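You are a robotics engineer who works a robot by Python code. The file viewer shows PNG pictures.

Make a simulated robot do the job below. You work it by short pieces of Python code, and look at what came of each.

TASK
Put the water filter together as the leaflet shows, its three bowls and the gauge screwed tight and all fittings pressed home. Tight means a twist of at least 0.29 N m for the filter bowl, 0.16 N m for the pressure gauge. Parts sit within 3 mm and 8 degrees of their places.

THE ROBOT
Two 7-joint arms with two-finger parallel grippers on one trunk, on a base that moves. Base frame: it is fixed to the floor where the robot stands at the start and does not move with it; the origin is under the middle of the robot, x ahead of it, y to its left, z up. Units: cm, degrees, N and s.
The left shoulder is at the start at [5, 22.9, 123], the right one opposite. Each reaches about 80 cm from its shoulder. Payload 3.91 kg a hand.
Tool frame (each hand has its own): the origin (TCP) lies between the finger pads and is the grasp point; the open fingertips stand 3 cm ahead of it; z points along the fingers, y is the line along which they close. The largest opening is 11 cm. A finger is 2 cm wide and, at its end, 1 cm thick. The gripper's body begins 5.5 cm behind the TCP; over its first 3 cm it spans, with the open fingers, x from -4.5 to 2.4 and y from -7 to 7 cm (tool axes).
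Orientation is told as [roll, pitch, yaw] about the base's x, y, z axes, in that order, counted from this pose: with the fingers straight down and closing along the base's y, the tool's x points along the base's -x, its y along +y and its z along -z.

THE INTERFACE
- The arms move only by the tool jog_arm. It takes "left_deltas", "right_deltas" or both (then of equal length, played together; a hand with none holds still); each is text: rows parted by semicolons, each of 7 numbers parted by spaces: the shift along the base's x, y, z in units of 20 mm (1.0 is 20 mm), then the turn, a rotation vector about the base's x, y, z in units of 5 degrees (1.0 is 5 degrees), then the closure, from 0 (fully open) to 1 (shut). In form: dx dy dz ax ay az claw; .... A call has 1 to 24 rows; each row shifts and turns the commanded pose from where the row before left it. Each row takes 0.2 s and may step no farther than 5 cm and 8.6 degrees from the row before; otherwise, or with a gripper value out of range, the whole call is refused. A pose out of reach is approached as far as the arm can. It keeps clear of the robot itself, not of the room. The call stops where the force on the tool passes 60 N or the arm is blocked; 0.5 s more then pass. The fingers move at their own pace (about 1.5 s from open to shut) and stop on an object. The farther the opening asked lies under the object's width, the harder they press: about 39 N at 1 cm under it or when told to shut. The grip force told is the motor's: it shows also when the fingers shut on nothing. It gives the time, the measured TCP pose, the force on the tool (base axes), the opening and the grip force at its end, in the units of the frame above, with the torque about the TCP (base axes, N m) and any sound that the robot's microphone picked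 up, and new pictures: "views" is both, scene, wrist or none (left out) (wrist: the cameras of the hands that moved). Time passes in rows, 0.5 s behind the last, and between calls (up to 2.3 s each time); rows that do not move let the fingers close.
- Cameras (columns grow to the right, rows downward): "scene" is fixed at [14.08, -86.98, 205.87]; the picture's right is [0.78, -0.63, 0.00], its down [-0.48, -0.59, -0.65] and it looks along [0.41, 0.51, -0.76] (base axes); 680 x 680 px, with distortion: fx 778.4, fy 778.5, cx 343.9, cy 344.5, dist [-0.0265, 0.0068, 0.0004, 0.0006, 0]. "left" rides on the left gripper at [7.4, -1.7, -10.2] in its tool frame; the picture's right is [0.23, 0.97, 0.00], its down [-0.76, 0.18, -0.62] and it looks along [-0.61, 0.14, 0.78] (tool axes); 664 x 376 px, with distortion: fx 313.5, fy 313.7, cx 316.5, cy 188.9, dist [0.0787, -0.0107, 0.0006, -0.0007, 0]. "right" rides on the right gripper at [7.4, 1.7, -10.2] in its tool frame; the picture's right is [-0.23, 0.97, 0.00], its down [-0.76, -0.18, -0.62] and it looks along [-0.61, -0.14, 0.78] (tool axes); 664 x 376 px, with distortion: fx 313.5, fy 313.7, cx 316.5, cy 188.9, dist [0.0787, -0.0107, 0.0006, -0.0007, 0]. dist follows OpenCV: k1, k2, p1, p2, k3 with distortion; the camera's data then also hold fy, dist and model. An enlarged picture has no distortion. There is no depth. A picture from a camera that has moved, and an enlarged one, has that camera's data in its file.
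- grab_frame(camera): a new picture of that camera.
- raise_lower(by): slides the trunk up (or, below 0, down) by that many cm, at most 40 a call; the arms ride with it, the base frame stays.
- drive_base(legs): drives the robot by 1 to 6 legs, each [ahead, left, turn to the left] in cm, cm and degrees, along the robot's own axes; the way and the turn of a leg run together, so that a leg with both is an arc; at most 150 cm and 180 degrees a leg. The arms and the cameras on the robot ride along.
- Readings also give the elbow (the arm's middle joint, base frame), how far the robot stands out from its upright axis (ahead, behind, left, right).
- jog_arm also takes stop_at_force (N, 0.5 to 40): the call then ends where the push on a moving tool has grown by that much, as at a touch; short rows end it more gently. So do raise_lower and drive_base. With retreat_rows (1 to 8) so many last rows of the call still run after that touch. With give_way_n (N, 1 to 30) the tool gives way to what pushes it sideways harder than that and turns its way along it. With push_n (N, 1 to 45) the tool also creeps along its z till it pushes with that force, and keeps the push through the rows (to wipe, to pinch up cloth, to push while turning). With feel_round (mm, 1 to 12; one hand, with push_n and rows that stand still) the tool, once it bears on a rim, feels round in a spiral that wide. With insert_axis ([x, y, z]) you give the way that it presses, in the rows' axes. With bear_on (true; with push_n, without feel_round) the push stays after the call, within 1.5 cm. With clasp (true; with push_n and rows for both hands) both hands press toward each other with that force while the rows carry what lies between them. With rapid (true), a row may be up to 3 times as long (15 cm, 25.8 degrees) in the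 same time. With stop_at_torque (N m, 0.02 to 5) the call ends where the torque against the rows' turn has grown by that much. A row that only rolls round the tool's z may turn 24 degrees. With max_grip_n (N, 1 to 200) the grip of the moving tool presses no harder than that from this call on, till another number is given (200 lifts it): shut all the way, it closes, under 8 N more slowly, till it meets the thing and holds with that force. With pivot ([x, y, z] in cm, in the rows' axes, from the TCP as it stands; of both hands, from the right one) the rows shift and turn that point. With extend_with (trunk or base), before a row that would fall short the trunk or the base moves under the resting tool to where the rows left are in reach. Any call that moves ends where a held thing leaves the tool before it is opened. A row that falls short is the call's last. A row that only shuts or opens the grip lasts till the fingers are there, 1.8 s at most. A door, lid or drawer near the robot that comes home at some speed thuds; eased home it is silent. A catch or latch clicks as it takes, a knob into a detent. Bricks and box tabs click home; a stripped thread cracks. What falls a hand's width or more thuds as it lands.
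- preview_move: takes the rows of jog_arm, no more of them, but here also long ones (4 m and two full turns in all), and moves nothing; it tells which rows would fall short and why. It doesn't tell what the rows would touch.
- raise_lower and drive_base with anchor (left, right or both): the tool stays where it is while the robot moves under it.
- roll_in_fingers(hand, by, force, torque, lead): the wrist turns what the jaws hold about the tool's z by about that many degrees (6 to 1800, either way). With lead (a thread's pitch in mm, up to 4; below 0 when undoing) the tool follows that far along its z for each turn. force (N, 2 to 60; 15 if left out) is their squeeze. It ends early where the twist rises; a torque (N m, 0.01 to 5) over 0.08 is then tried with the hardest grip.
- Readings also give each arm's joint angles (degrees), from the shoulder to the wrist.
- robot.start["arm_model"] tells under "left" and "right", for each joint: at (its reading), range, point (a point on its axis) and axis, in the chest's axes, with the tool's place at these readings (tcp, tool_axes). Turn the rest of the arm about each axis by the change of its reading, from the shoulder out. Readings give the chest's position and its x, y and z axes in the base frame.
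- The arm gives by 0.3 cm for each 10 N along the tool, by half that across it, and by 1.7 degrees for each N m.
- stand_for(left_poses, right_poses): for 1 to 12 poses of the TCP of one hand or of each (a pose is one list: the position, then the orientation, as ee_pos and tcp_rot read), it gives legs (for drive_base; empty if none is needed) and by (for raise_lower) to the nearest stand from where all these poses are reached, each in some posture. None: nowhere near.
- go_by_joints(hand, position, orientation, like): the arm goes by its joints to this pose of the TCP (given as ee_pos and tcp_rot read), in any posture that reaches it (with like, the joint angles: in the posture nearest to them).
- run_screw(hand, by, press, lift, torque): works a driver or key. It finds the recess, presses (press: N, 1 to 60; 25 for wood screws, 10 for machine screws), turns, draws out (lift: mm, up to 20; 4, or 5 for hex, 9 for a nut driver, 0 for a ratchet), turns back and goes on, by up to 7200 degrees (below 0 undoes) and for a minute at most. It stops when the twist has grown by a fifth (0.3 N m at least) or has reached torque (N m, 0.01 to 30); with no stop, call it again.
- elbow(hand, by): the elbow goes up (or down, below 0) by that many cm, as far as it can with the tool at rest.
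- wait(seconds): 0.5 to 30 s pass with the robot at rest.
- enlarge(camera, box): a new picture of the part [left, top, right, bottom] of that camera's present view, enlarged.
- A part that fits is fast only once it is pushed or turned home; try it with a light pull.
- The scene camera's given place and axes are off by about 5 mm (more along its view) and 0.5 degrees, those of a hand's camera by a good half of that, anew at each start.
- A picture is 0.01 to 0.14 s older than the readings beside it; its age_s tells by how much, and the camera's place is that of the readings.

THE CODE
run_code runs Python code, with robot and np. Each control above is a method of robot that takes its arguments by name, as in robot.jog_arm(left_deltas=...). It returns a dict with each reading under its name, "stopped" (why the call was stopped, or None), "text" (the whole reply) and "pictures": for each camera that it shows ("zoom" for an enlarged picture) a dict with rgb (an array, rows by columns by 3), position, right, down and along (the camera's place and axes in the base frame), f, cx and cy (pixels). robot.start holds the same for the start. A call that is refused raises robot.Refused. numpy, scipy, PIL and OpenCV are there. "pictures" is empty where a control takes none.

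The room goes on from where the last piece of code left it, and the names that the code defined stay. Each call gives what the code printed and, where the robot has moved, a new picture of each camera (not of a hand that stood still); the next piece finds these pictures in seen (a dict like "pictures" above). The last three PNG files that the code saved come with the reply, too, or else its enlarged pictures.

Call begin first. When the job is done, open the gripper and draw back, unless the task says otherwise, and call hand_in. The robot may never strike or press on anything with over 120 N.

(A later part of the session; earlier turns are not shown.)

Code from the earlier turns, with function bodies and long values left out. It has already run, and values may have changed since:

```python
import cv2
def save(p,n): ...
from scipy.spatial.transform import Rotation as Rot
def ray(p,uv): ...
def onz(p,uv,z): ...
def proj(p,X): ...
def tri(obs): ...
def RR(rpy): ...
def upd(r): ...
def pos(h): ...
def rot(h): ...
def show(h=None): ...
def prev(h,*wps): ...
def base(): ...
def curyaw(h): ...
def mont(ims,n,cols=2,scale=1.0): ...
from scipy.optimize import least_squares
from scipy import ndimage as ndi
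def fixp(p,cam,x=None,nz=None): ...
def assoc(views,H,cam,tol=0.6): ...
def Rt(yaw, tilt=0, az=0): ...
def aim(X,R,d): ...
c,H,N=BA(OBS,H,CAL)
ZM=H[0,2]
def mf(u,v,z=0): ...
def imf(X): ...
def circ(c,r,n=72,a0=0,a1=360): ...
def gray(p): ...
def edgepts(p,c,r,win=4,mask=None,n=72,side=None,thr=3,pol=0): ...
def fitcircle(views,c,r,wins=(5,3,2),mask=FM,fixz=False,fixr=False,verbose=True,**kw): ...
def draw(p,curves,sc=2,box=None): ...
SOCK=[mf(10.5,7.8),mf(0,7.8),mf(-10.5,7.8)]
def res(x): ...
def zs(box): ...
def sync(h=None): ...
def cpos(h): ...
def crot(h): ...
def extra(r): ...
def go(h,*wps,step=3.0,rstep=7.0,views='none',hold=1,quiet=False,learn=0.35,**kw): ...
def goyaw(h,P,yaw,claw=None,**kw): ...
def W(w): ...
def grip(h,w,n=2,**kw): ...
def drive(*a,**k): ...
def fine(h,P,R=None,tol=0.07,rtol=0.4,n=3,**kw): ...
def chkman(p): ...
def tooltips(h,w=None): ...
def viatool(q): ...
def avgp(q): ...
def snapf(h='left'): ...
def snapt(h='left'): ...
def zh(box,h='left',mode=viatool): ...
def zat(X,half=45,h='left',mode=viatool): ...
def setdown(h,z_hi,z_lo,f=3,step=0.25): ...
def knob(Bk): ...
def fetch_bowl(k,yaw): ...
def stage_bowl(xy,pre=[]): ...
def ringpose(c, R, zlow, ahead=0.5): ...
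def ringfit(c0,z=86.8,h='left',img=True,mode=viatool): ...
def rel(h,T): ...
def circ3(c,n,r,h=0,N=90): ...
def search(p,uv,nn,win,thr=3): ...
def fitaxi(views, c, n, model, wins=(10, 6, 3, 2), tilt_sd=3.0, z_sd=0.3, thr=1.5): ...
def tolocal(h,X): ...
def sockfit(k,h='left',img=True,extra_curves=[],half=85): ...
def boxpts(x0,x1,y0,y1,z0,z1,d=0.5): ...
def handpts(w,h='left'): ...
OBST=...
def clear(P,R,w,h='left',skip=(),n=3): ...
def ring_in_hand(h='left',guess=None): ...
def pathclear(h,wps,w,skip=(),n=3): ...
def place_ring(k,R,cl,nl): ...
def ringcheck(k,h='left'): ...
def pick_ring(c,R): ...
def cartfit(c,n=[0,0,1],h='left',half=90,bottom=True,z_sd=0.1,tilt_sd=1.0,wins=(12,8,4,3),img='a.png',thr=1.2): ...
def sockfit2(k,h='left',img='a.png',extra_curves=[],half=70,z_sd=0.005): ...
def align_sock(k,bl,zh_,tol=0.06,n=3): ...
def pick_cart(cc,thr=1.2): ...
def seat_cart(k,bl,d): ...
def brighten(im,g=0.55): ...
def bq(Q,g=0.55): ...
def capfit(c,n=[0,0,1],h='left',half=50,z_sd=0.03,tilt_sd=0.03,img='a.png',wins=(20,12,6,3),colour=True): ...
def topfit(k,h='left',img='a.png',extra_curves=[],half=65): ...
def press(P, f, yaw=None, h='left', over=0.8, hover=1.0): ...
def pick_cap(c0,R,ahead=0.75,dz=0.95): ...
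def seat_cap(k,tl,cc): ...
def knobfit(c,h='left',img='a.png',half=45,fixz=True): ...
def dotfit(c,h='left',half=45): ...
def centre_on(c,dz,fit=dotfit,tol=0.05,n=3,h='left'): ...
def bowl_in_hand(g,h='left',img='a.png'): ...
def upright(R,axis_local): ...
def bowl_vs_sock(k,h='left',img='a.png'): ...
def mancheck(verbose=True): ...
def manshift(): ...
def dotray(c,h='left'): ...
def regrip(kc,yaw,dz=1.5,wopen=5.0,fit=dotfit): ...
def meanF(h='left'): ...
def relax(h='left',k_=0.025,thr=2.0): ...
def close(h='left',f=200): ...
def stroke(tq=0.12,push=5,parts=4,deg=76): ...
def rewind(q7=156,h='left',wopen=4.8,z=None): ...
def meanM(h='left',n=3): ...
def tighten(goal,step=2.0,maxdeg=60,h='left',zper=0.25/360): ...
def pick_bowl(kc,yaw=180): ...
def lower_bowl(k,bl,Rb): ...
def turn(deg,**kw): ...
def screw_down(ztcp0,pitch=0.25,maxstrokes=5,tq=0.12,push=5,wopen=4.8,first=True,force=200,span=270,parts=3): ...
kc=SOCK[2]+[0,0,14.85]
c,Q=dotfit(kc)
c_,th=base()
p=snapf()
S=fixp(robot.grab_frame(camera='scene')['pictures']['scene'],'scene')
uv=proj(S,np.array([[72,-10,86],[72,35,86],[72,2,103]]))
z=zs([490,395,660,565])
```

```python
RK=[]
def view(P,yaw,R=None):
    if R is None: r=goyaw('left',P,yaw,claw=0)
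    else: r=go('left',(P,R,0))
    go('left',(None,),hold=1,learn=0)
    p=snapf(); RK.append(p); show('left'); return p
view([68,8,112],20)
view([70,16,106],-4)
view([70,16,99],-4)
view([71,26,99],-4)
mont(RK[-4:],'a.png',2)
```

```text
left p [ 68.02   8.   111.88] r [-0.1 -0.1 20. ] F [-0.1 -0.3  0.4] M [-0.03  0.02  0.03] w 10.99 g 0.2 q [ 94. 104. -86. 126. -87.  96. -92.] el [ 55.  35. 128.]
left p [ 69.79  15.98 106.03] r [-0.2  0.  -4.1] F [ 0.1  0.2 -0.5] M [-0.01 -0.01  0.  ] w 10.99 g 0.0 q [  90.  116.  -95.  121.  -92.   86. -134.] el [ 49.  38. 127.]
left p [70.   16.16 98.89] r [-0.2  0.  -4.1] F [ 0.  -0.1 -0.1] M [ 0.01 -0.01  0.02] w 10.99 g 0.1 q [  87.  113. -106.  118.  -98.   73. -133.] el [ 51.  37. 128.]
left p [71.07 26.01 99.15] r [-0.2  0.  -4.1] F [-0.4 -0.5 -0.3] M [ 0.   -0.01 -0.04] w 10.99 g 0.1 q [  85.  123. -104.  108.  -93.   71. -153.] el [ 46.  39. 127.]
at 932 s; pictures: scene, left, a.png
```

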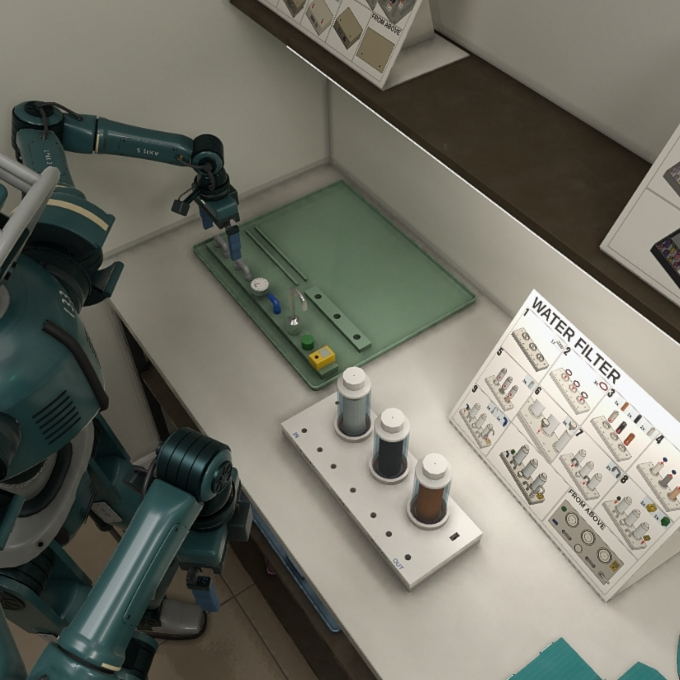

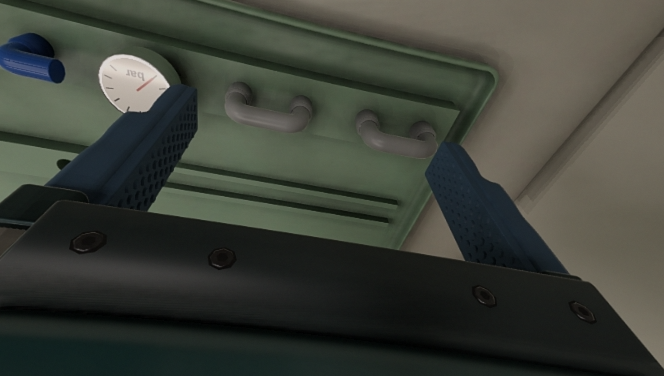

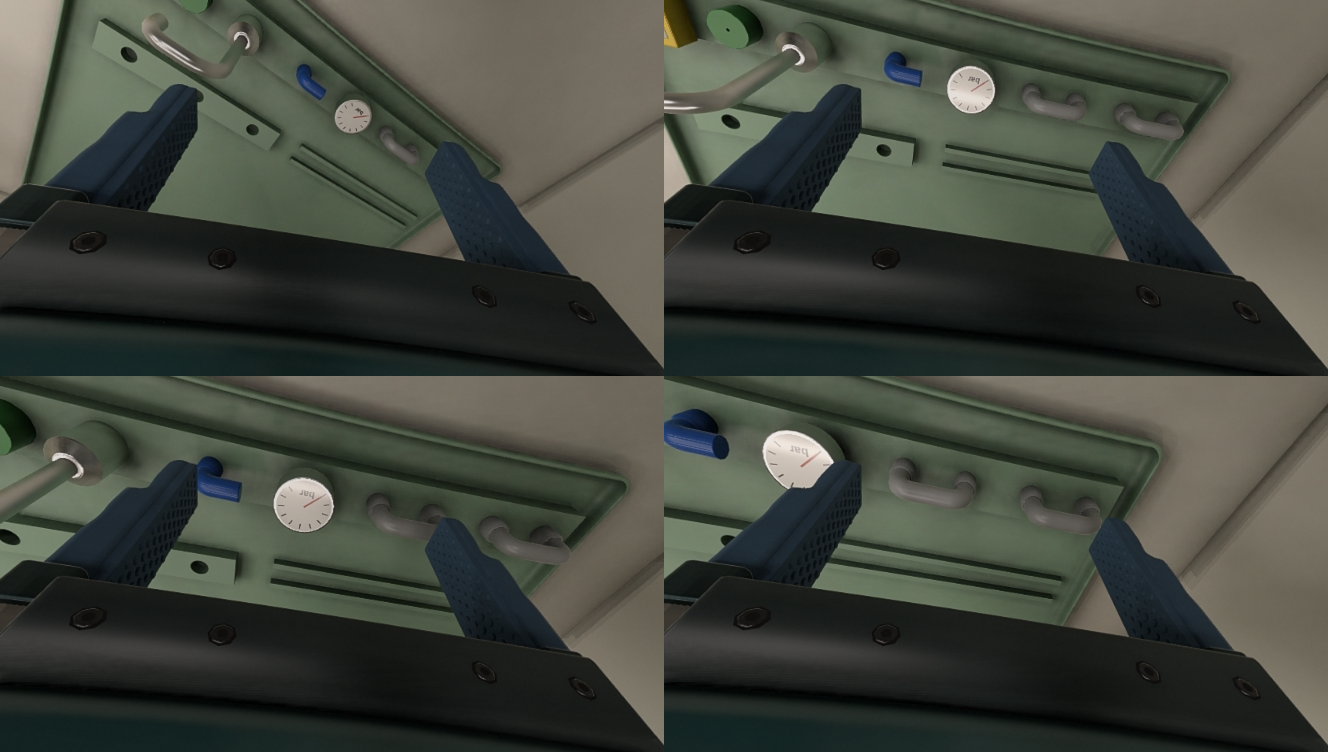

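```python
ZG=[]
ZG.append(zat([72.9,15.3,90.8],50))
view([73,22,101],40); ZG.append(zat([72.9,15.3,90.8],50))
view([73,17,104],86); ZG.append(zat([72.9,15.3,90.8],50))
view([73.5,16,104],150); ZG.append(zat([72.9,15.3,90.8],50))
mont(RK[-3:],'a.png',2); mont(ZG,'b.png',2)
```

```text
left p [ 73.    21.85 101.04] r [ 0.3 -0.1 40.3] F [-1.1 -0.4  0.1] M [-0.01  0.01  0.02] w 10.99 g 0.0 q [  86.  116. -102.  109.  -94.   75. -101.] el [ 49.  38. 128.]
left p [ 73.02  16.65 103.9 ] r [ 0.1  0.1 86. ] F [ 0.7  0.2 -0.4] M [-0.01  0.    0.02] w 10.99 g 0.1 q [ 86. 112. -96. 113. -92.  81. -47.] el [ 52.  37. 128.]
left p [ 73.51  15.84 104.03] r [  0.1   0.2 149.9] F [ 0.1  1.3 -0.2] M [0.01 0.03 0.02] w 10.99 g 0.0 q [ 86. 110. -95. 112. -92.  82.  18.] el [ 52.  36. 128.]
at 940 s; pictures: scene, left, a.png, b.png
```

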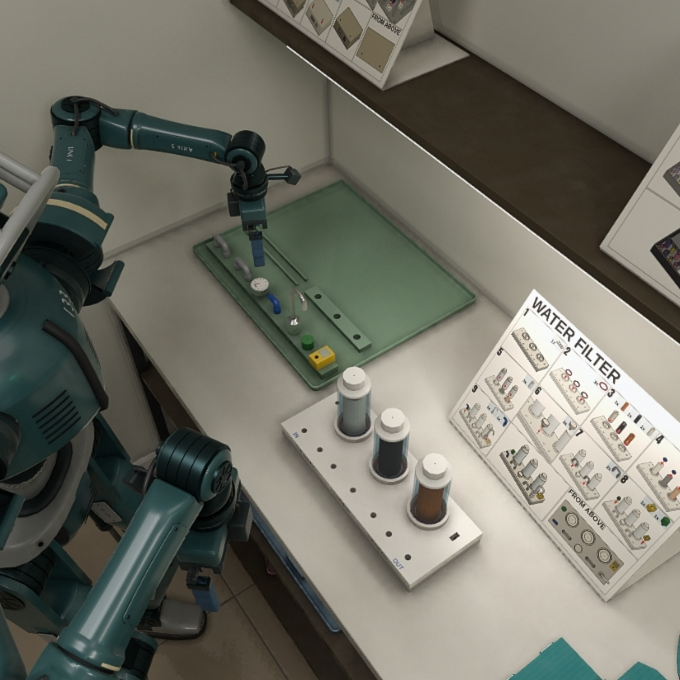

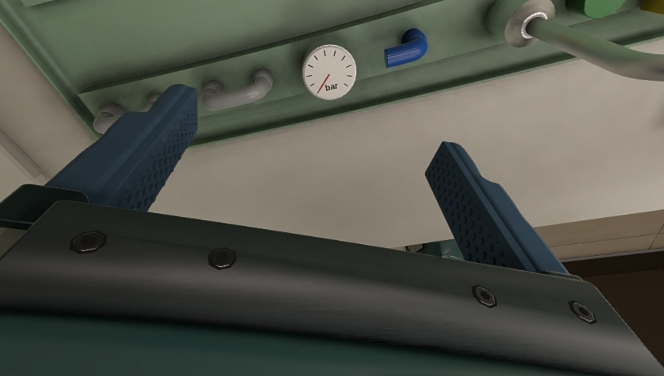

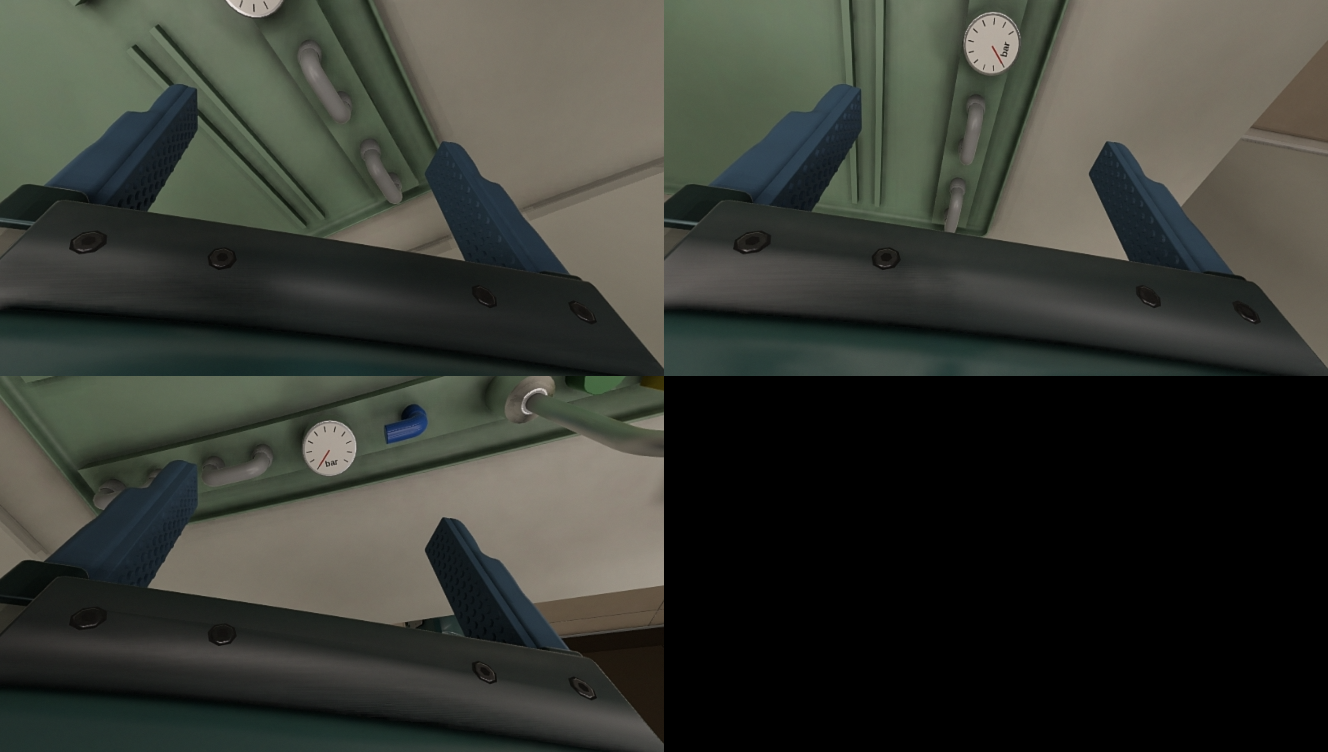

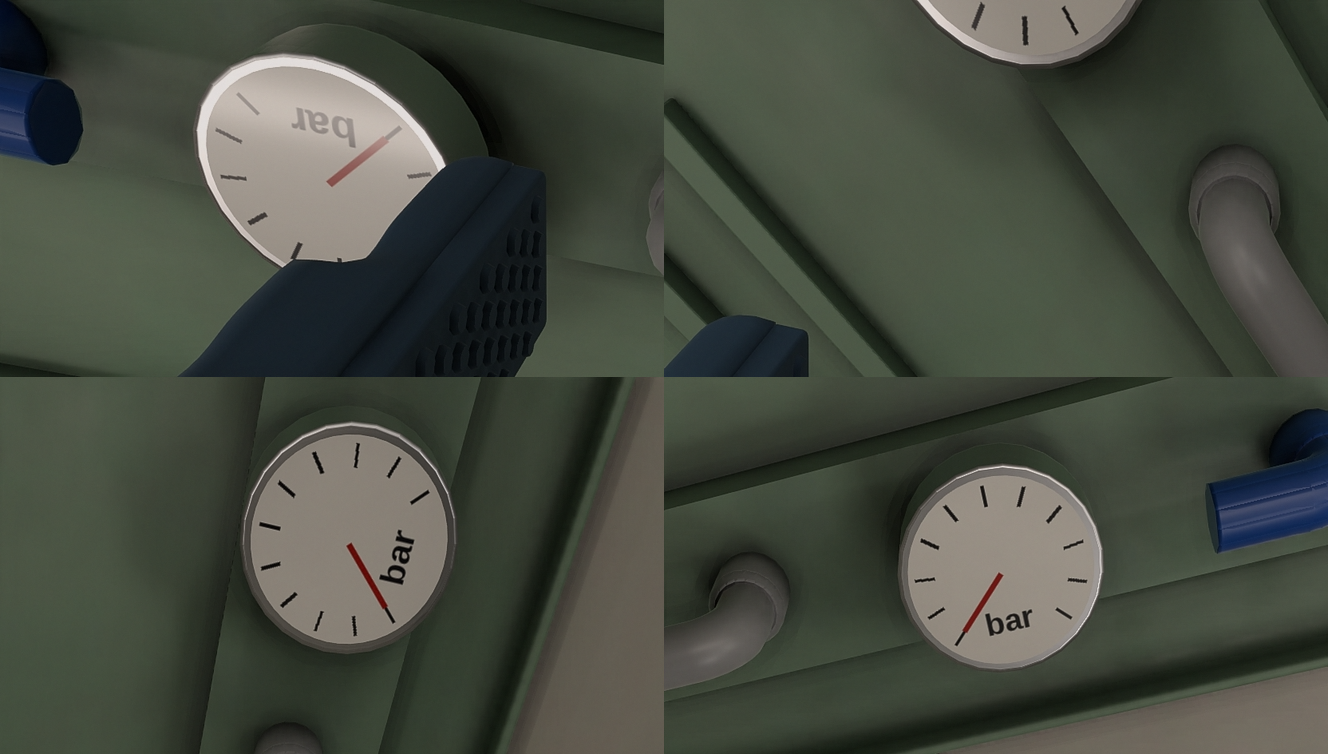

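```python
X,e=tri([(ZG[0],[330,183]),(ZG[2],[349.5,545-377]),(ZG[3],[1001-664,574-377])]);print(X,e)
g=fitcircle([ZG[2],ZG[3],ZG[0]],X,1.7,wins=(8,4,2),mask=None)
mont([draw(z,[circ(g[:3],g[3]),circ(g[:3]-[0,0,0.1],1.9),circ(g[:3]-[0,0,1.6],1.9)],1) for z in ZG],'a.png',2)
print(prev('left',([66,18,104],RR([0,0,70])),([64,18,102],RR([0,0,-4])),([64,18,95],Rt(-4,35,-4))))
```

```text
[72.68 15.34 90.87] [0.13, 0.1, 0.06]
circle [72.65 15.32 90.86  1.77] views 3 pts 71 mad 0.008
every row is in reach
at 940 s; pictures: scene, a.png
```

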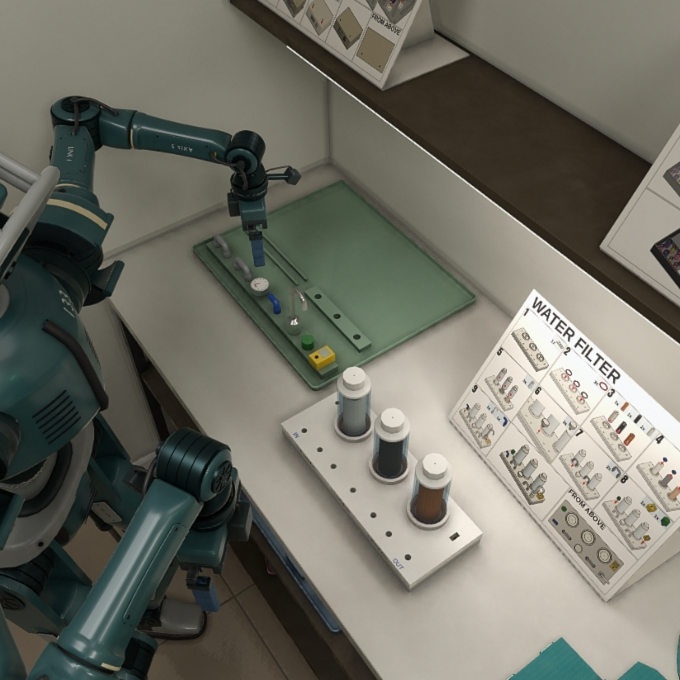

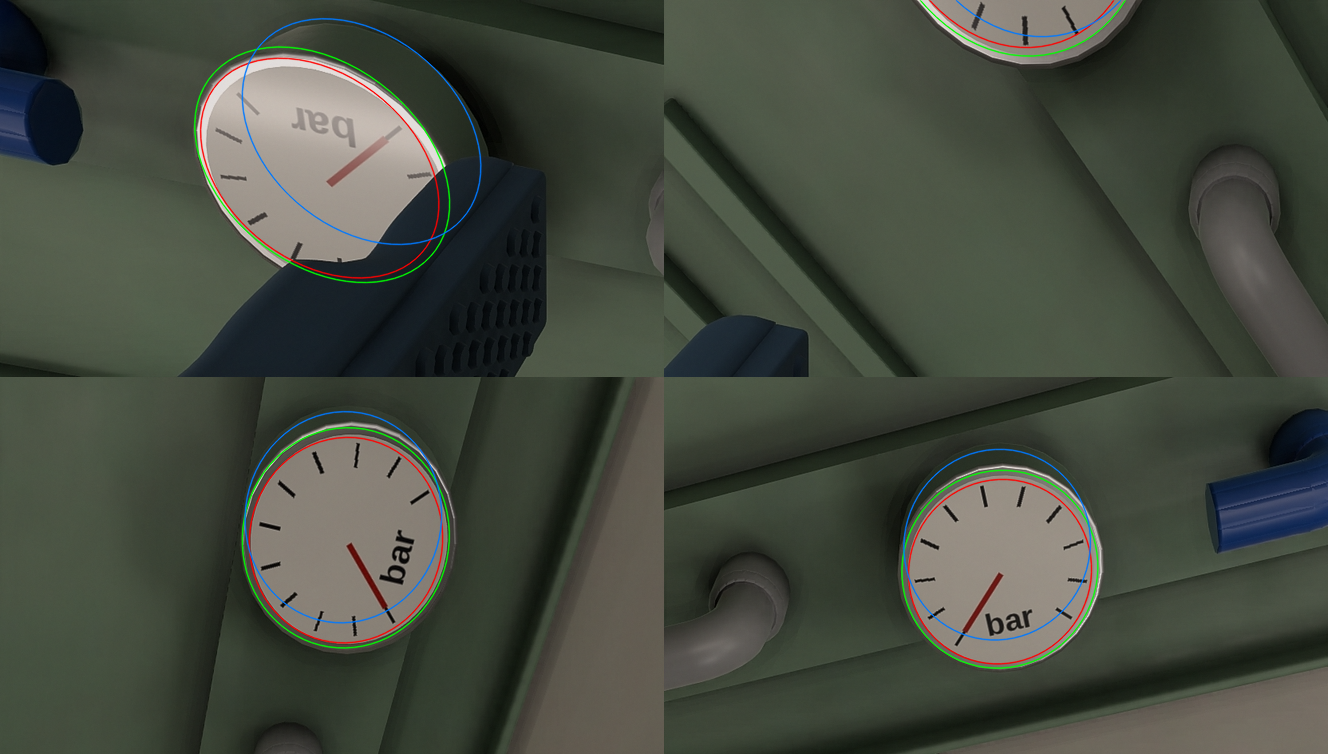

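```python
goyaw('left',[68,18,104],20)
wp=[([66,16,100],Rt(10,20,10)),([65.5,15,95],Rt(15,45,15))]
print(prev('left',*wp))
print(robot.preview_move.__doc__)
```

```text
every row is in reach
None
at 944 s; pictures: scene, left
```

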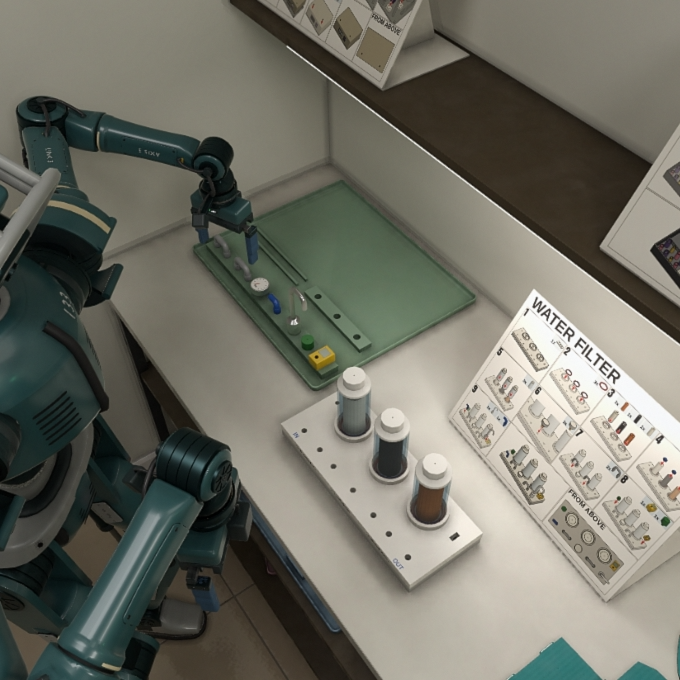

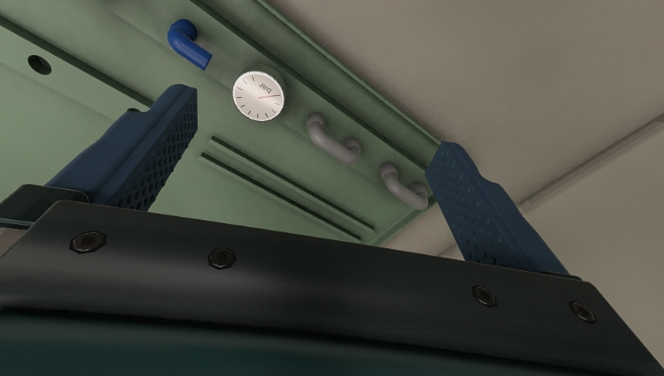

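```python
RK.append(snapf())
r=go('left',wp[0],step=2,rstep=5); show('left')
r=go('left',wp[1],step=1.5,rstep=4,stop_at_force=8); go('left',(None,),learn=0); show('left')
p=snapf(); RK.append(p)
SV=[zat([72.7,15.3,89.5],45,mode=avgp),zat([73.1,22.3,89.5],45,mode=avgp),zat([72.3,9,89.5],45,mode=avgp)]
mont([cv2.rotate(i['rgb'],cv2.ROTATE_180) for i in [p]+SV],'a.png',2)
```

```text
left p [66.24 15.96 99.92] r [  0.2 -20.   10.3] F [0.1 0.2 0. ] M [-0.01  0.01  0.  ] w 10.99 g 0.0 q [  78.  122. -108.  138. -129.   64.  -96.] el [ 46.  39. 130.]
  >> left hand out of reach, approached as far as the arm can: row 5 (row 5: joint 4, 5 at its end (1 is at the shoulder); short by 0.5 cm and 3.0 degrees)
  !! off the aim by [0.33 0.35 1.96] [-2.27  9.43 -1.93]
  !! off the aim by [0.33 0.36 1.96] [-2.27  9.43 -1.93]
left p [65.83 15.36 96.96] r [  0.1 -35.3  13. ] F [ 0.1 -0.3  0.7] M [0.01 0.   0.02] w 10.99 g 0.1 q [  78.  115. -123.  143. -163.   68.  -70.] el [ 49.  38. 128.]
at 948 s; pictures: scene, left, a.png
```

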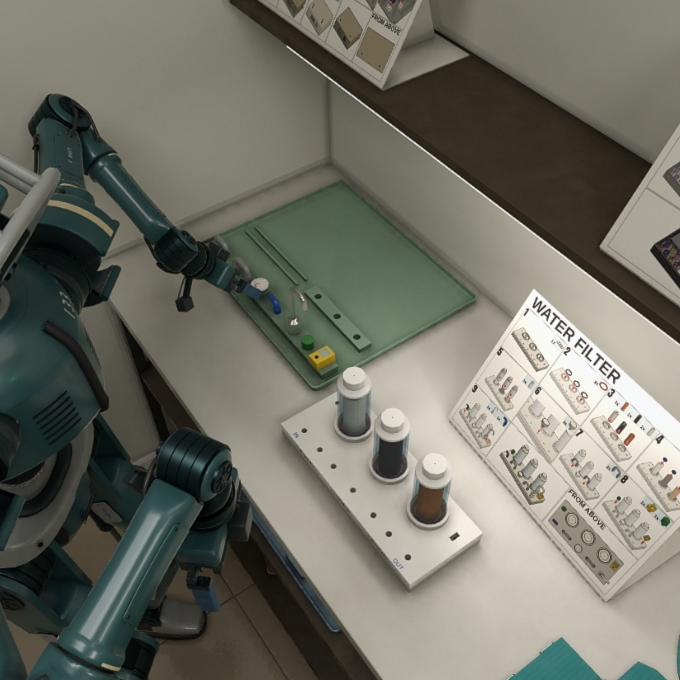

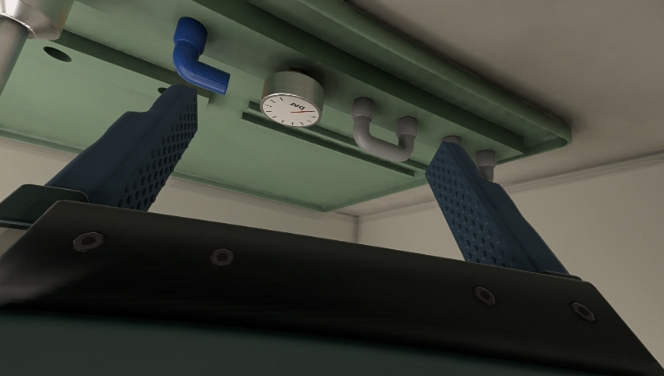

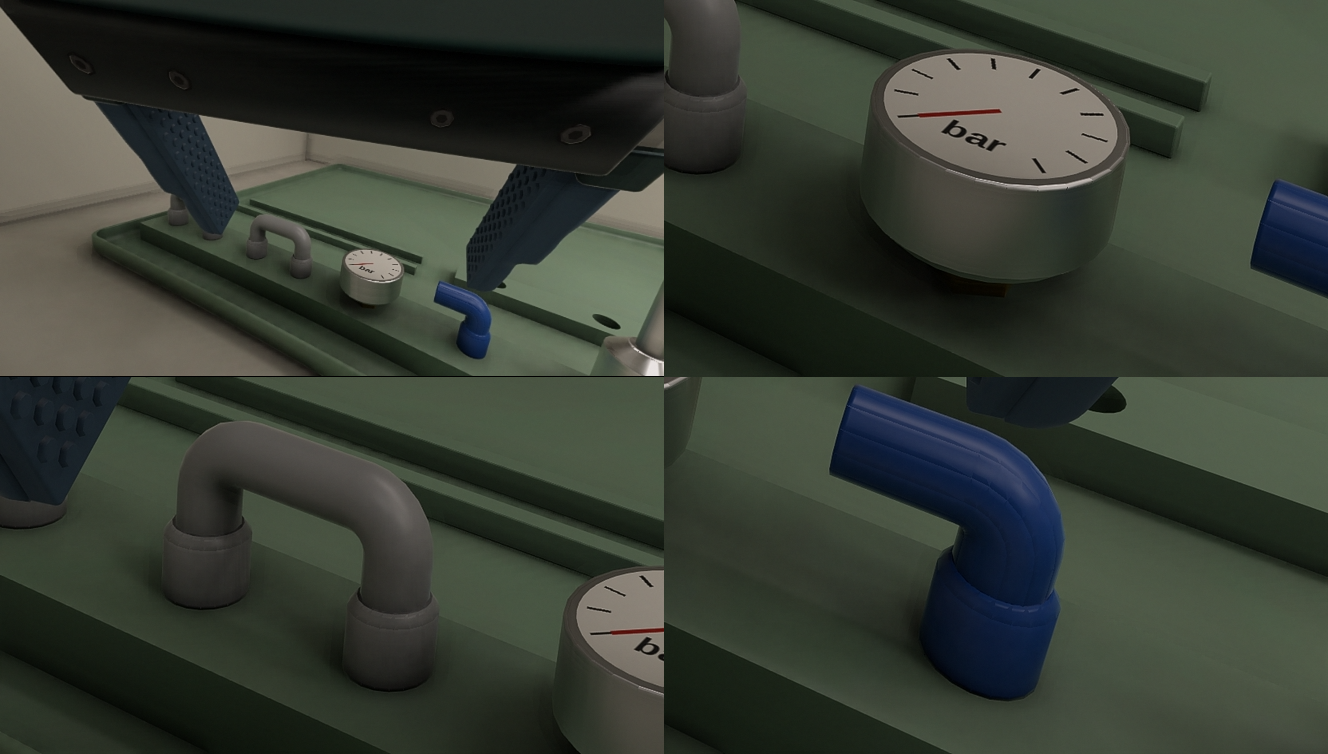

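```python
sync('left')
def rot180(im): return cv2.rotate(im,cv2.ROTATE_180)
G=np.array([72.68,15.34,90.87])
def inv(uv): return [663-uv[0],375-uv[1]]
print('face centre from side at z',onz(SV[0],inv([999-664,111]),90.87))
print(tri([(ZG[0],[330,183]),(ZG[2],[349.5,545-377]),(ZG[3],[1001-664,574-377]),(SV[0],inv([999-664,111]))]))
for nm,z,uv in [('U near front bottom',SV[1],[388,690-377]),('U far front bottom',SV[1],[203,607-377]),('elbow front bottom',SV[2],[975-664,695-377])]:
    print(nm,onz(z,inv(uv),87.65))
a=draw(SV[0],[circ(G,2.0),circ(G-[0,0,1.8],2.0),circ(G-[0,0,2.0],1.8),circ([G[0],G[1],87.65],0.8)],1)
mont([rot180(a)],'a.png',1,2)
```

```text
face centre from side at z [72.68 15.45 90.87]
(array([72.67, 15.37, 90.88]), [0.12, 0.11, 0.09, 0.08])
U near front bottom [72.95 20.74 87.65]
U far front bottom [73.3  25.05 87.65]
elbow front bottom [71.97  8.88 87.65]
at 948 s; pictures: a.png
```

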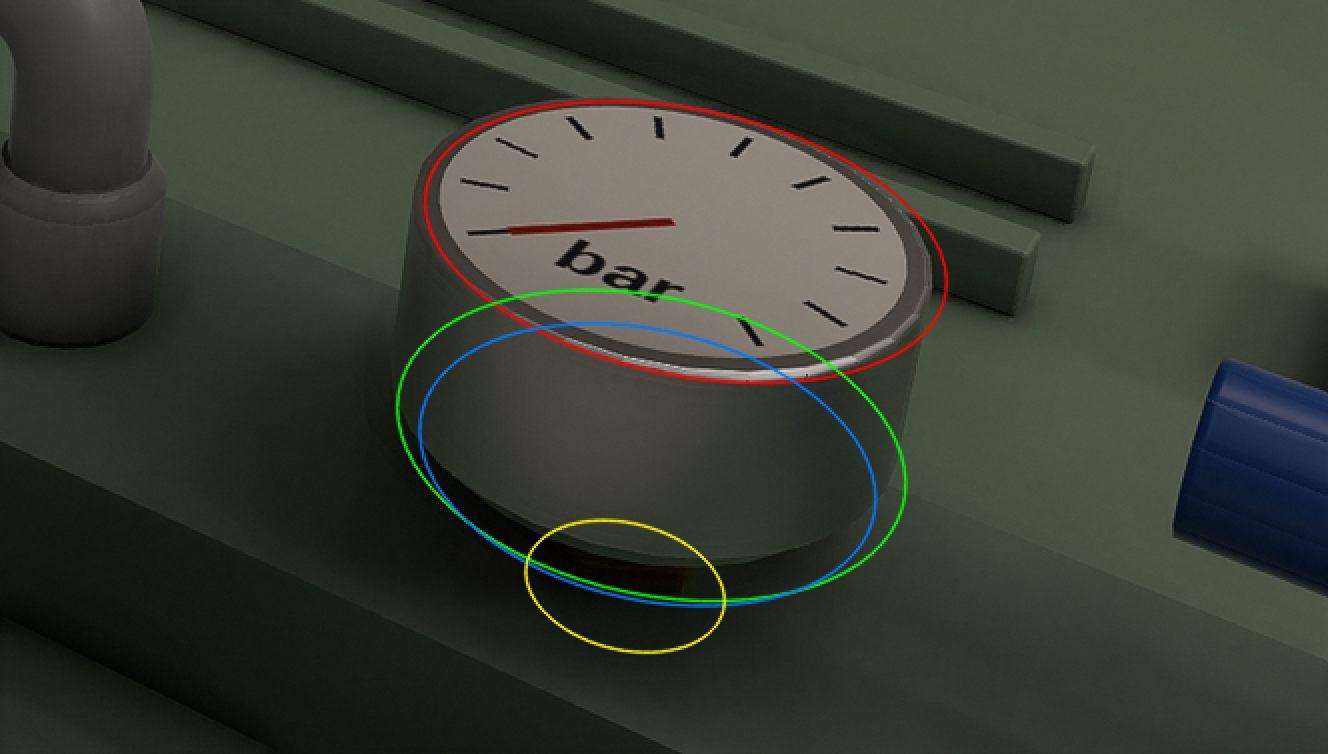

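```python
G=np.array([72.67,15.37,90.88]); ZR=88.15
AH=1.86
def gpose(c,yaw,tilt=15,ah=AH):
    R=Rt(yaw,tilt,yaw); return np.array(c)-ah*R[:,2],R
for tilt in (15,20):
  for a in (-70,-60,-45,-30,0,30,45,60,70):
    P,R=gpose([H[3][0],H[3][1],ZM+90.1-ZR],-3.7+a,tilt); print(tilt,a,clear(P,R,4.8,n=2))
P,R=gpose([G[0],G[1],90.1],41); print(P,clear(P,R,5.2))
r=go('left',([68,15.5,101],Rt(25,20,25)),step=1.5,rstep=4)
r=go('left',(P+[0,0,4.5],R,W(5.4)),step=1.5,rstep=4); go('left',(None,),hold=2); go('left',(None,),hold=1); show('left')
z=zat(G,50); g=fitcircle([z],G,1.8,wins=(10,4,2),mask=None,fixz=True)
mont([draw(z,[circ(G,1.8),circ(g[:3],g[3])],1)],'a.png',1)
```

```text
15 -70 [(-2.5, 'body', 'c1'), (-1.6, 'housing', 'c1')]
15 -60 [(-1.4, 'body', 'c1'), (-0.7, 'housing', 'c1')]
15 -45 [(0.2, 'body', 'c1'), (1.0, 'housing', 'c1')]
15 -30 [(1.4, 'body', 'c1'), (2.2, 'housing', 'c1')]
15 0 [(2.5, 'body', 'c1'), (3.2, 'housing', 'c1')]
15 30 [(1.4, 'body', 'c1'), (2.2, 'housing', 'c1')]
15 45 [(0.2, 'body', 'c1'), (1.0, 'housing', 'c1')]
15 60 [(-1.4, 'body', 'c1'), (-0.6, 'housing', 'c1')]
15 70 [(-2.5, 'body', 'c1'), (-1.6, 'housing', 'c1')]
20 -70 [(-1.9, 'body', 'c1'), (-0.8, 'housing', 'c1')]
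20 -60 [(-0.7, 'body', 'c1'), (0.3, 'housing', 'c1')]
20 -45 [(0.9, 'body', 'c1'), (1.7, 'finger', 'c1')]
20 -30 [(2.2, 'body', 'c1'), (2.5, 'finger', 'c1')]
20 0 [(3.2, 'body', 'c1'), (4.0, 'finger', 'c1')]
20 30 [(2.2, 'body', 'c1'), (2.5, 'finger', 'c1')]
20 45 [(0.9, 'body', 'c1'), (1.7, 'finger', 'c1')]
20 60 [(-0.7, 'body', 'c1'), (0.3, 'housing', 'c1')]
20 70 [(-1.9, 'body', 'c1'), (-0.7, 'housing', 'c1')]
[72.31 15.05 91.9 ] [(3.1, 'housing', 'tap'), (3.6, 'body', 'tap'), (3.9, 'cam', 'tap')]
left p [72.26 15.15 96.38] r [ -0.1 -14.9  40.9] F [-0.2 -1.1 -0.2] M [0.03 0.02 0.01] w 5.44 g 0.1 q [  82.  105. -110.  120. -118.   69.  -70.] el [ 54.  35. 128.]
circle [72.68 15.46 90.88  1.8 ] views 1 pts 72 mad 0.001
at 952 s; pictures: scene, left, a.png
```

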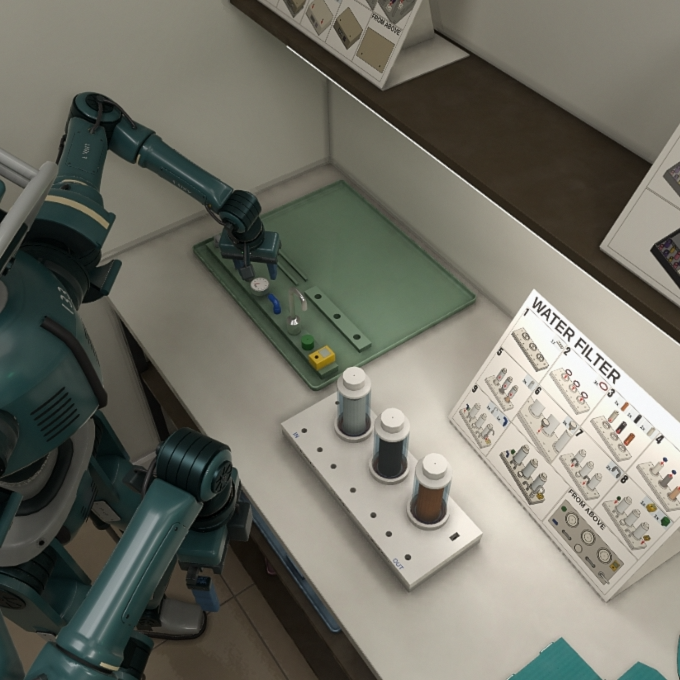

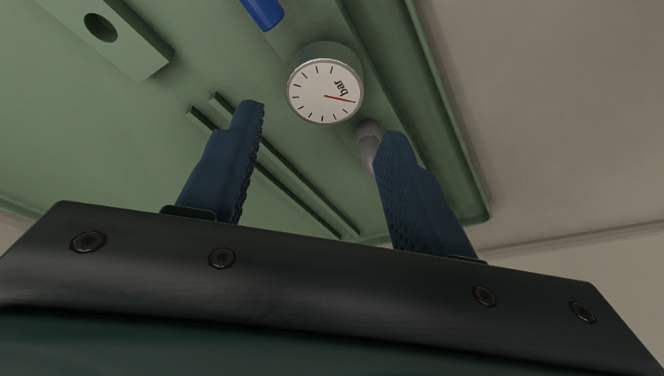

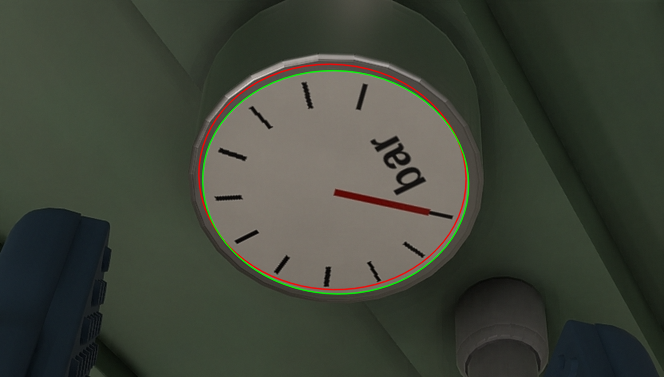

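```python
def face(c,half=55,mode=viatool,name=None):
    z=zat(c,half,mode=mode); g=fitcircle([z],np.array(c),1.8,wins=(10,4,2),mask=None,fixr=True,verbose=False)
    g2=fitcircle([z],g[:3],1.8,wins=(3,2),mask=None,fixr=True)
    if name: mont([draw(z,[circ(g2[:3],1.8)],1)],name,1)
    return g2[:3]
TILT=20
G=np.array([72.68,15.43,90.88])
P,R=gpose([G[0],G[1],90.1],41,TILT)
go('left',(P+[0,0,3],R),step=1); go('left',(None,),hold=1)
G=face(G); 
P,R=gpose([G[0],G[1],G[2]-0.78],41,TILT)
r=go('left',(rel('left',P),),step=0.7,stop_at_force=4,learn=0); show('left')
G=face(G,name='a.png'); P,R=gpose([G[0],G[1],G[2]-0.78],41,TILT); print('need',P-pos('left'))
```

```text
circle [72.71 15.4  90.79  1.8 ] views 1 pts 72 mad 0.001
left p [72.23 14.89 91.55] r [  0.1 -19.9  40.8] F [-0.4  0.  -0.1] M [ 0.01 -0.04  0.01] w 5.44 g 0.0 q [  77.   98. -116.  117. -129.   64.  -58.] el [ 58.  33. 127.]
circle [72.41 15.07 91.05  1.8 ] views 1 pts 41 mad 0.009
need [-0.3  -0.24  0.47]
at 955 s; pictures: scene, left, a.png
```

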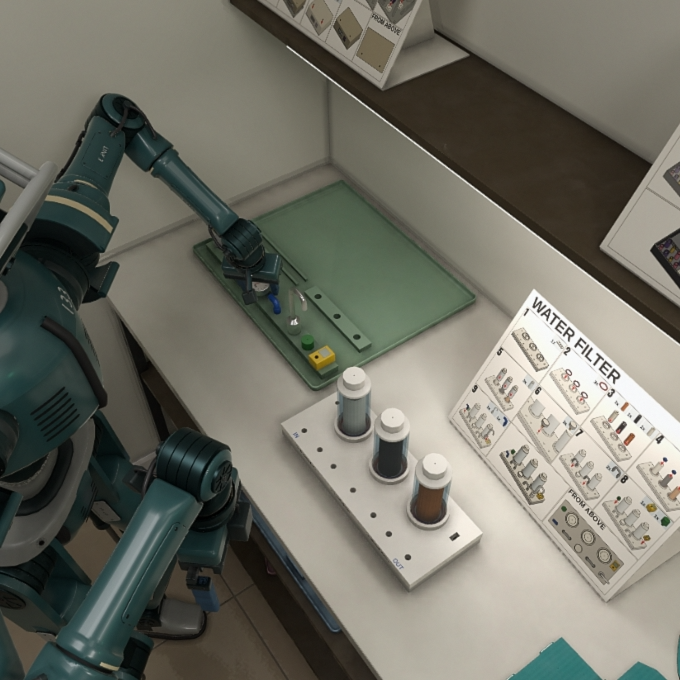

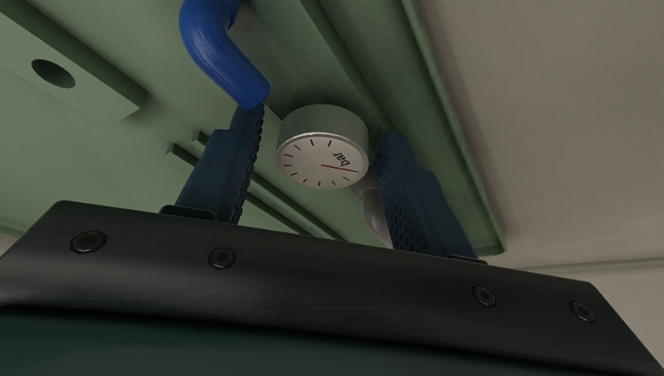

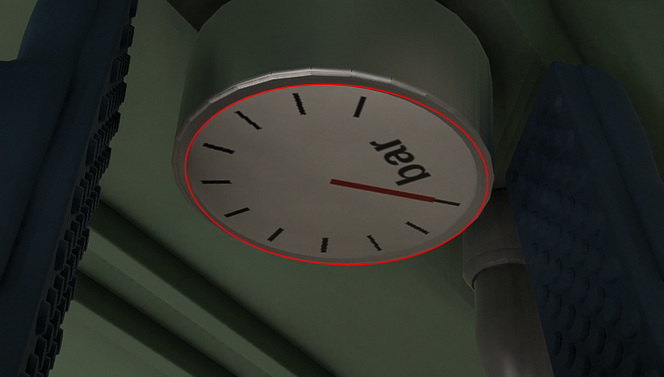

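```python
def polfit(z,c,r,n=(0,0,1),pol=-1,wins=(14,6,3,2),thr=0.6,freez=True,freen=False,chan=None,arc=None,first=False):
    # circle of known radius in one or more pictures, edge of given polarity going outward
    zs_=z if isinstance(z,list) else [z]; c=np.array(c,float); n=np.array(n,float)
    for w in wins:
        E=[]
        for p in zs_:
            g=ndi.gaussian_filter((p['rgb'].astype(float)@(np.array(chan) if chan is not None else np.ones(3)/3)),1.0)
            X=circ3(c,n,r,0,120); uv=proj(p,X); t=np.roll(uv,-1,0)-np.roll(uv,1,0); nn=np.c_[t[:,1],-t[:,0]]; nn/=np.linalg.norm(nn,axis=1)[:,None]
            nn*=np.sign(((uv-proj(p,c))*nn).sum(1))[:,None]; s=np.arange(-w,w+.01,0.25); ok=np.zeros(len(uv),bool); e=uv.copy()
            for i in range(len(uv)):
                Q=uv[i]+s[:,None]*nn[i]
                if Q.min()<1 or Q[:,0].max()>g.shape[1]-2 or Q[:,1].max()>g.shape[0]-2: continue
                d=pol*np.gradient(ndi.map_coordinates(g,[Q[:,1],Q[:,0]],order=1),0.25); d=ndi.gaussian_filter1d(d,2); j=int(np.argmax(d))
                if first:
                    pk=[k for k in range(1,len(s)-1) if d[k]>=d[k-1] and d[k]>=d[k+1] and d[k]>max(thr,0.35*d.max())]
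                    if pk: j=pk[0]
                if d[j]>thr and 0<j<len(s)-1: ok[i]=True; e[i]=Q[j]
            if arc is not None: ok&=arc(X,p)
            E.append((p,ok,e[ok],nn[ok]))
        def mk(x): return c+[x[0],x[1],x[2] if freez else 0],(Rot.from_rotvec([x[3],x[4],0],degrees=True).apply(n) if freen else n)
        def res(x):
            cc,n2=mk(x); return np.concatenate([((proj(p,circ3(cc,n2,r,0,120))[ok]-e)*nn).sum(1) for p,ok,e,nn in E]+[x*1e-3])
        s_=least_squares(res,np.zeros(5),loss='cauchy',f_scale=1.0); rr=res(s_.x); c,n=mk(s_.x)
    print('polfit',np.round(c,3),'lean',np.round(np.degrees(n[:2]),1),'n',len(rr)-5,'mad',round(float(np.median(abs(rr))),2))
    return c,n
def face(c,half=55,mode=viatool,name=None,freen=False):
    z=zat(c,half,mode=mode); c,n=polfit(z,c,1.8,first=True,freen=freen,wins=(10,5,3,2))
    if name: mont([draw(z,[circ3(c,n,1.8)],1)],name,1)
    return (c,n) if freen else c
G=face([72.7,15.4,90.8],name='a.png'); P,R=gpose([G[0],G[1],G[2]-0.78],41,TILT); print('need',P-pos('left'))
face(G,freen=True)
```

```text
polfit [72.72 15.38 90.69] lean [0. 0.] n 114 mad 0.18
need [0.01 0.07 0.1 ]
polfit [72.72 15.38 90.68] lean [-0.  0.] n 114 mad 0.12
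at 955 s; pictures: a.png
```

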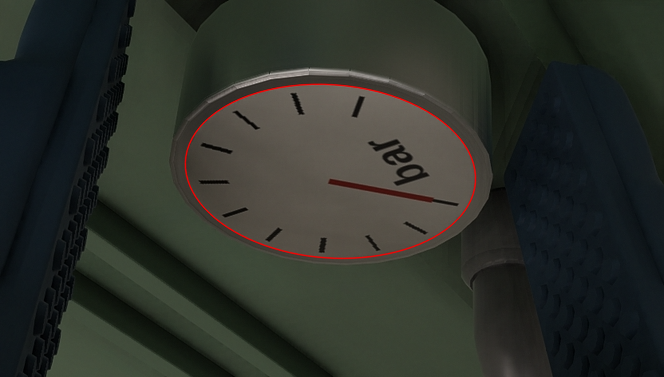

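```python
go('left',(cpos('left')+[0,0.04,0.08],),learn=0)
close(f=200); show('left'); ZPICK=pos('left')[2]
G1,n1=face(G,freen=True); print('in tool',tolocal('left',G1) if 'tolocal' in globals() else None)
r=go('left',(cpos('left')+[0,0,1.0],),step=0.3,stop_at_force=8,learn=0); show('left')
if not r['stopped']:
    r=go('left',(cpos('left')+[0,0,3.0],),step=0.7,stop_at_force=8,learn=0); show('left')
    G2,n2=face(G1+[0,0,4],freen=True,half=75,name='a.png'); print('in tool',rot('left').T@(G2-pos('left')),rot('left').T@n2)
```

```text
left p [72.12 15.01 91.86] r [  0. -20.  41.] F [ 0.3 -0.7  0.1] M [0.   0.   0.01] w 3.85 g 39.1 q [  77.   98. -116.  117. -129.   64.  -58.] el [ 57.  33. 127.]
polfit [72.61 15.28 90.84] lean [-2.3  1. ] n 47 mad 0.41
in tool [-0.16 -0.12  1.14]
left p [72.13 15.04 92.98] r [  0. -20.  41.] F [-0.6 -0.1  0.4] M [ 0.02  0.   -0.01] w 3.85 g 39.5 q [  78.   99. -114.  118. -128.   66.  -60.] el [ 57.  33. 127.]
left p [72.21 14.95 95.86] r [  0.  -19.8  41. ] F [0.1 0.3 0.2] M [ 0.    0.02 -0.01] w 3.85 g 38.8 q [  80.  103. -110.  122. -125.   71.  -64.] el [ 55.  34. 128.]
polfit [72.71 15.45 94.77] lean [-2.4 -3.2] n 81 mad 0.38
in tool [-0.29  0.05  1.27] [-0.27 -0.02 -0.96]
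at 960 s; pictures: scene, left, a.png
```

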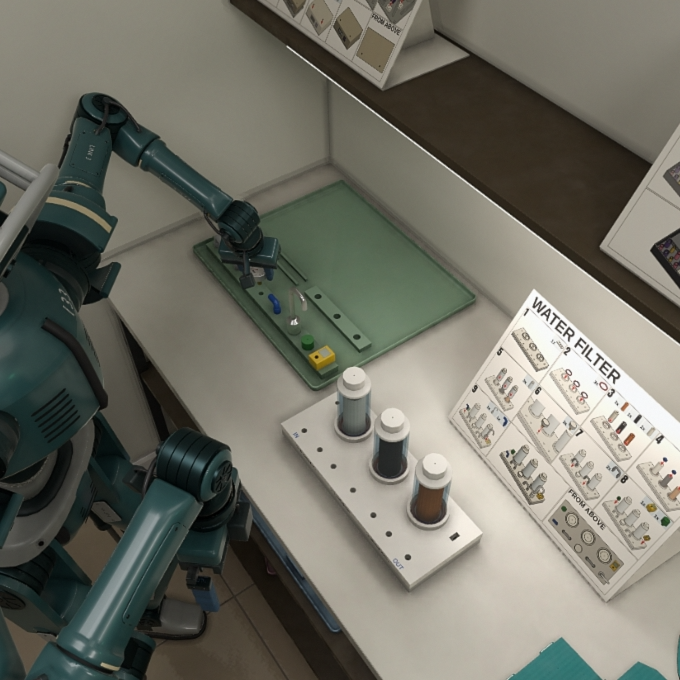

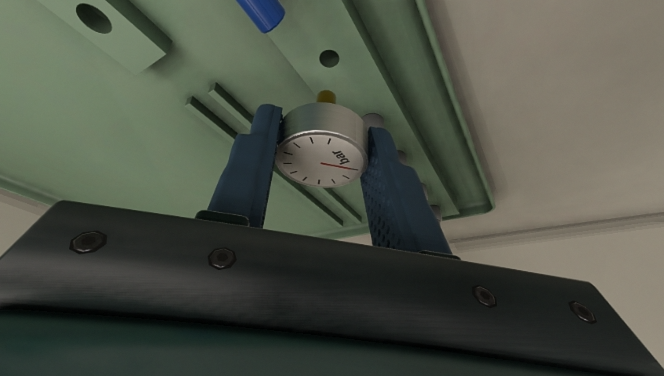

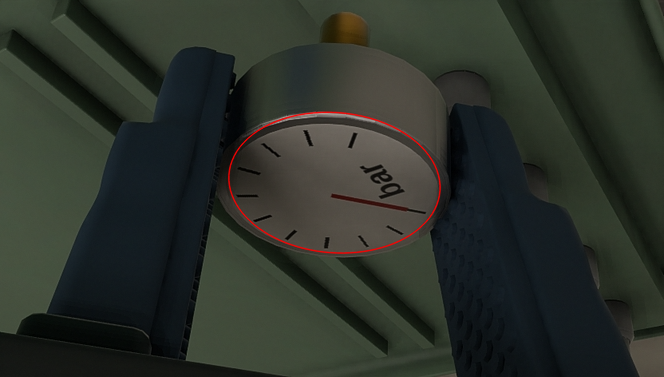

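```python
def T2W(x,h='left'): return pos(h)+rot(h)@np.array(x,float)
def W2T(X,h='left'): return rot(h).T@(np.array(X,float)-pos(h))
z=zat(G2,75)
o,v=ray(z,[331.5,196.5]); 
c0=T2W([-0.3,0,1.25]); c0=o+v*((c0-o)@v); print(W2T(c0))
c,n=polfit(z,c0,1.8,first=True,wins=(5,3,2),thr=0.4); c,n=polfit(z,c,1.8,first=True,wins=(3,2),freen=True,thr=0.4)
GT=W2T(c); GN=rot('left').T@n; print(GT,GN)
z2=zat(c-[0,0,3],30)
mont([draw(z,[circ3(c,n,1.8),circ3(c,n,0.5,-3.8),circ3(c,n,2,-1.5)],1),draw(z2,[circ3(c,n,0.5,-3.5),circ3(c,n,0.5,-3.8),circ3(c,n,0.5,-4.1),circ3(c,n,2,-1.5)],1),z2],'a.png',2)
```

```text
[-0.41  0.07  1.16]
polfit [72.73 15.43 94.88] lean [0. 0.] n 108 mad 0.09
polfit [72.73 15.43 94.89] lean [0. 0.] n 108 mad 0.14
[-0.33  0.02  1.15] [-0.34  0.   -0.94]
at 960 s; pictures: a.png
```

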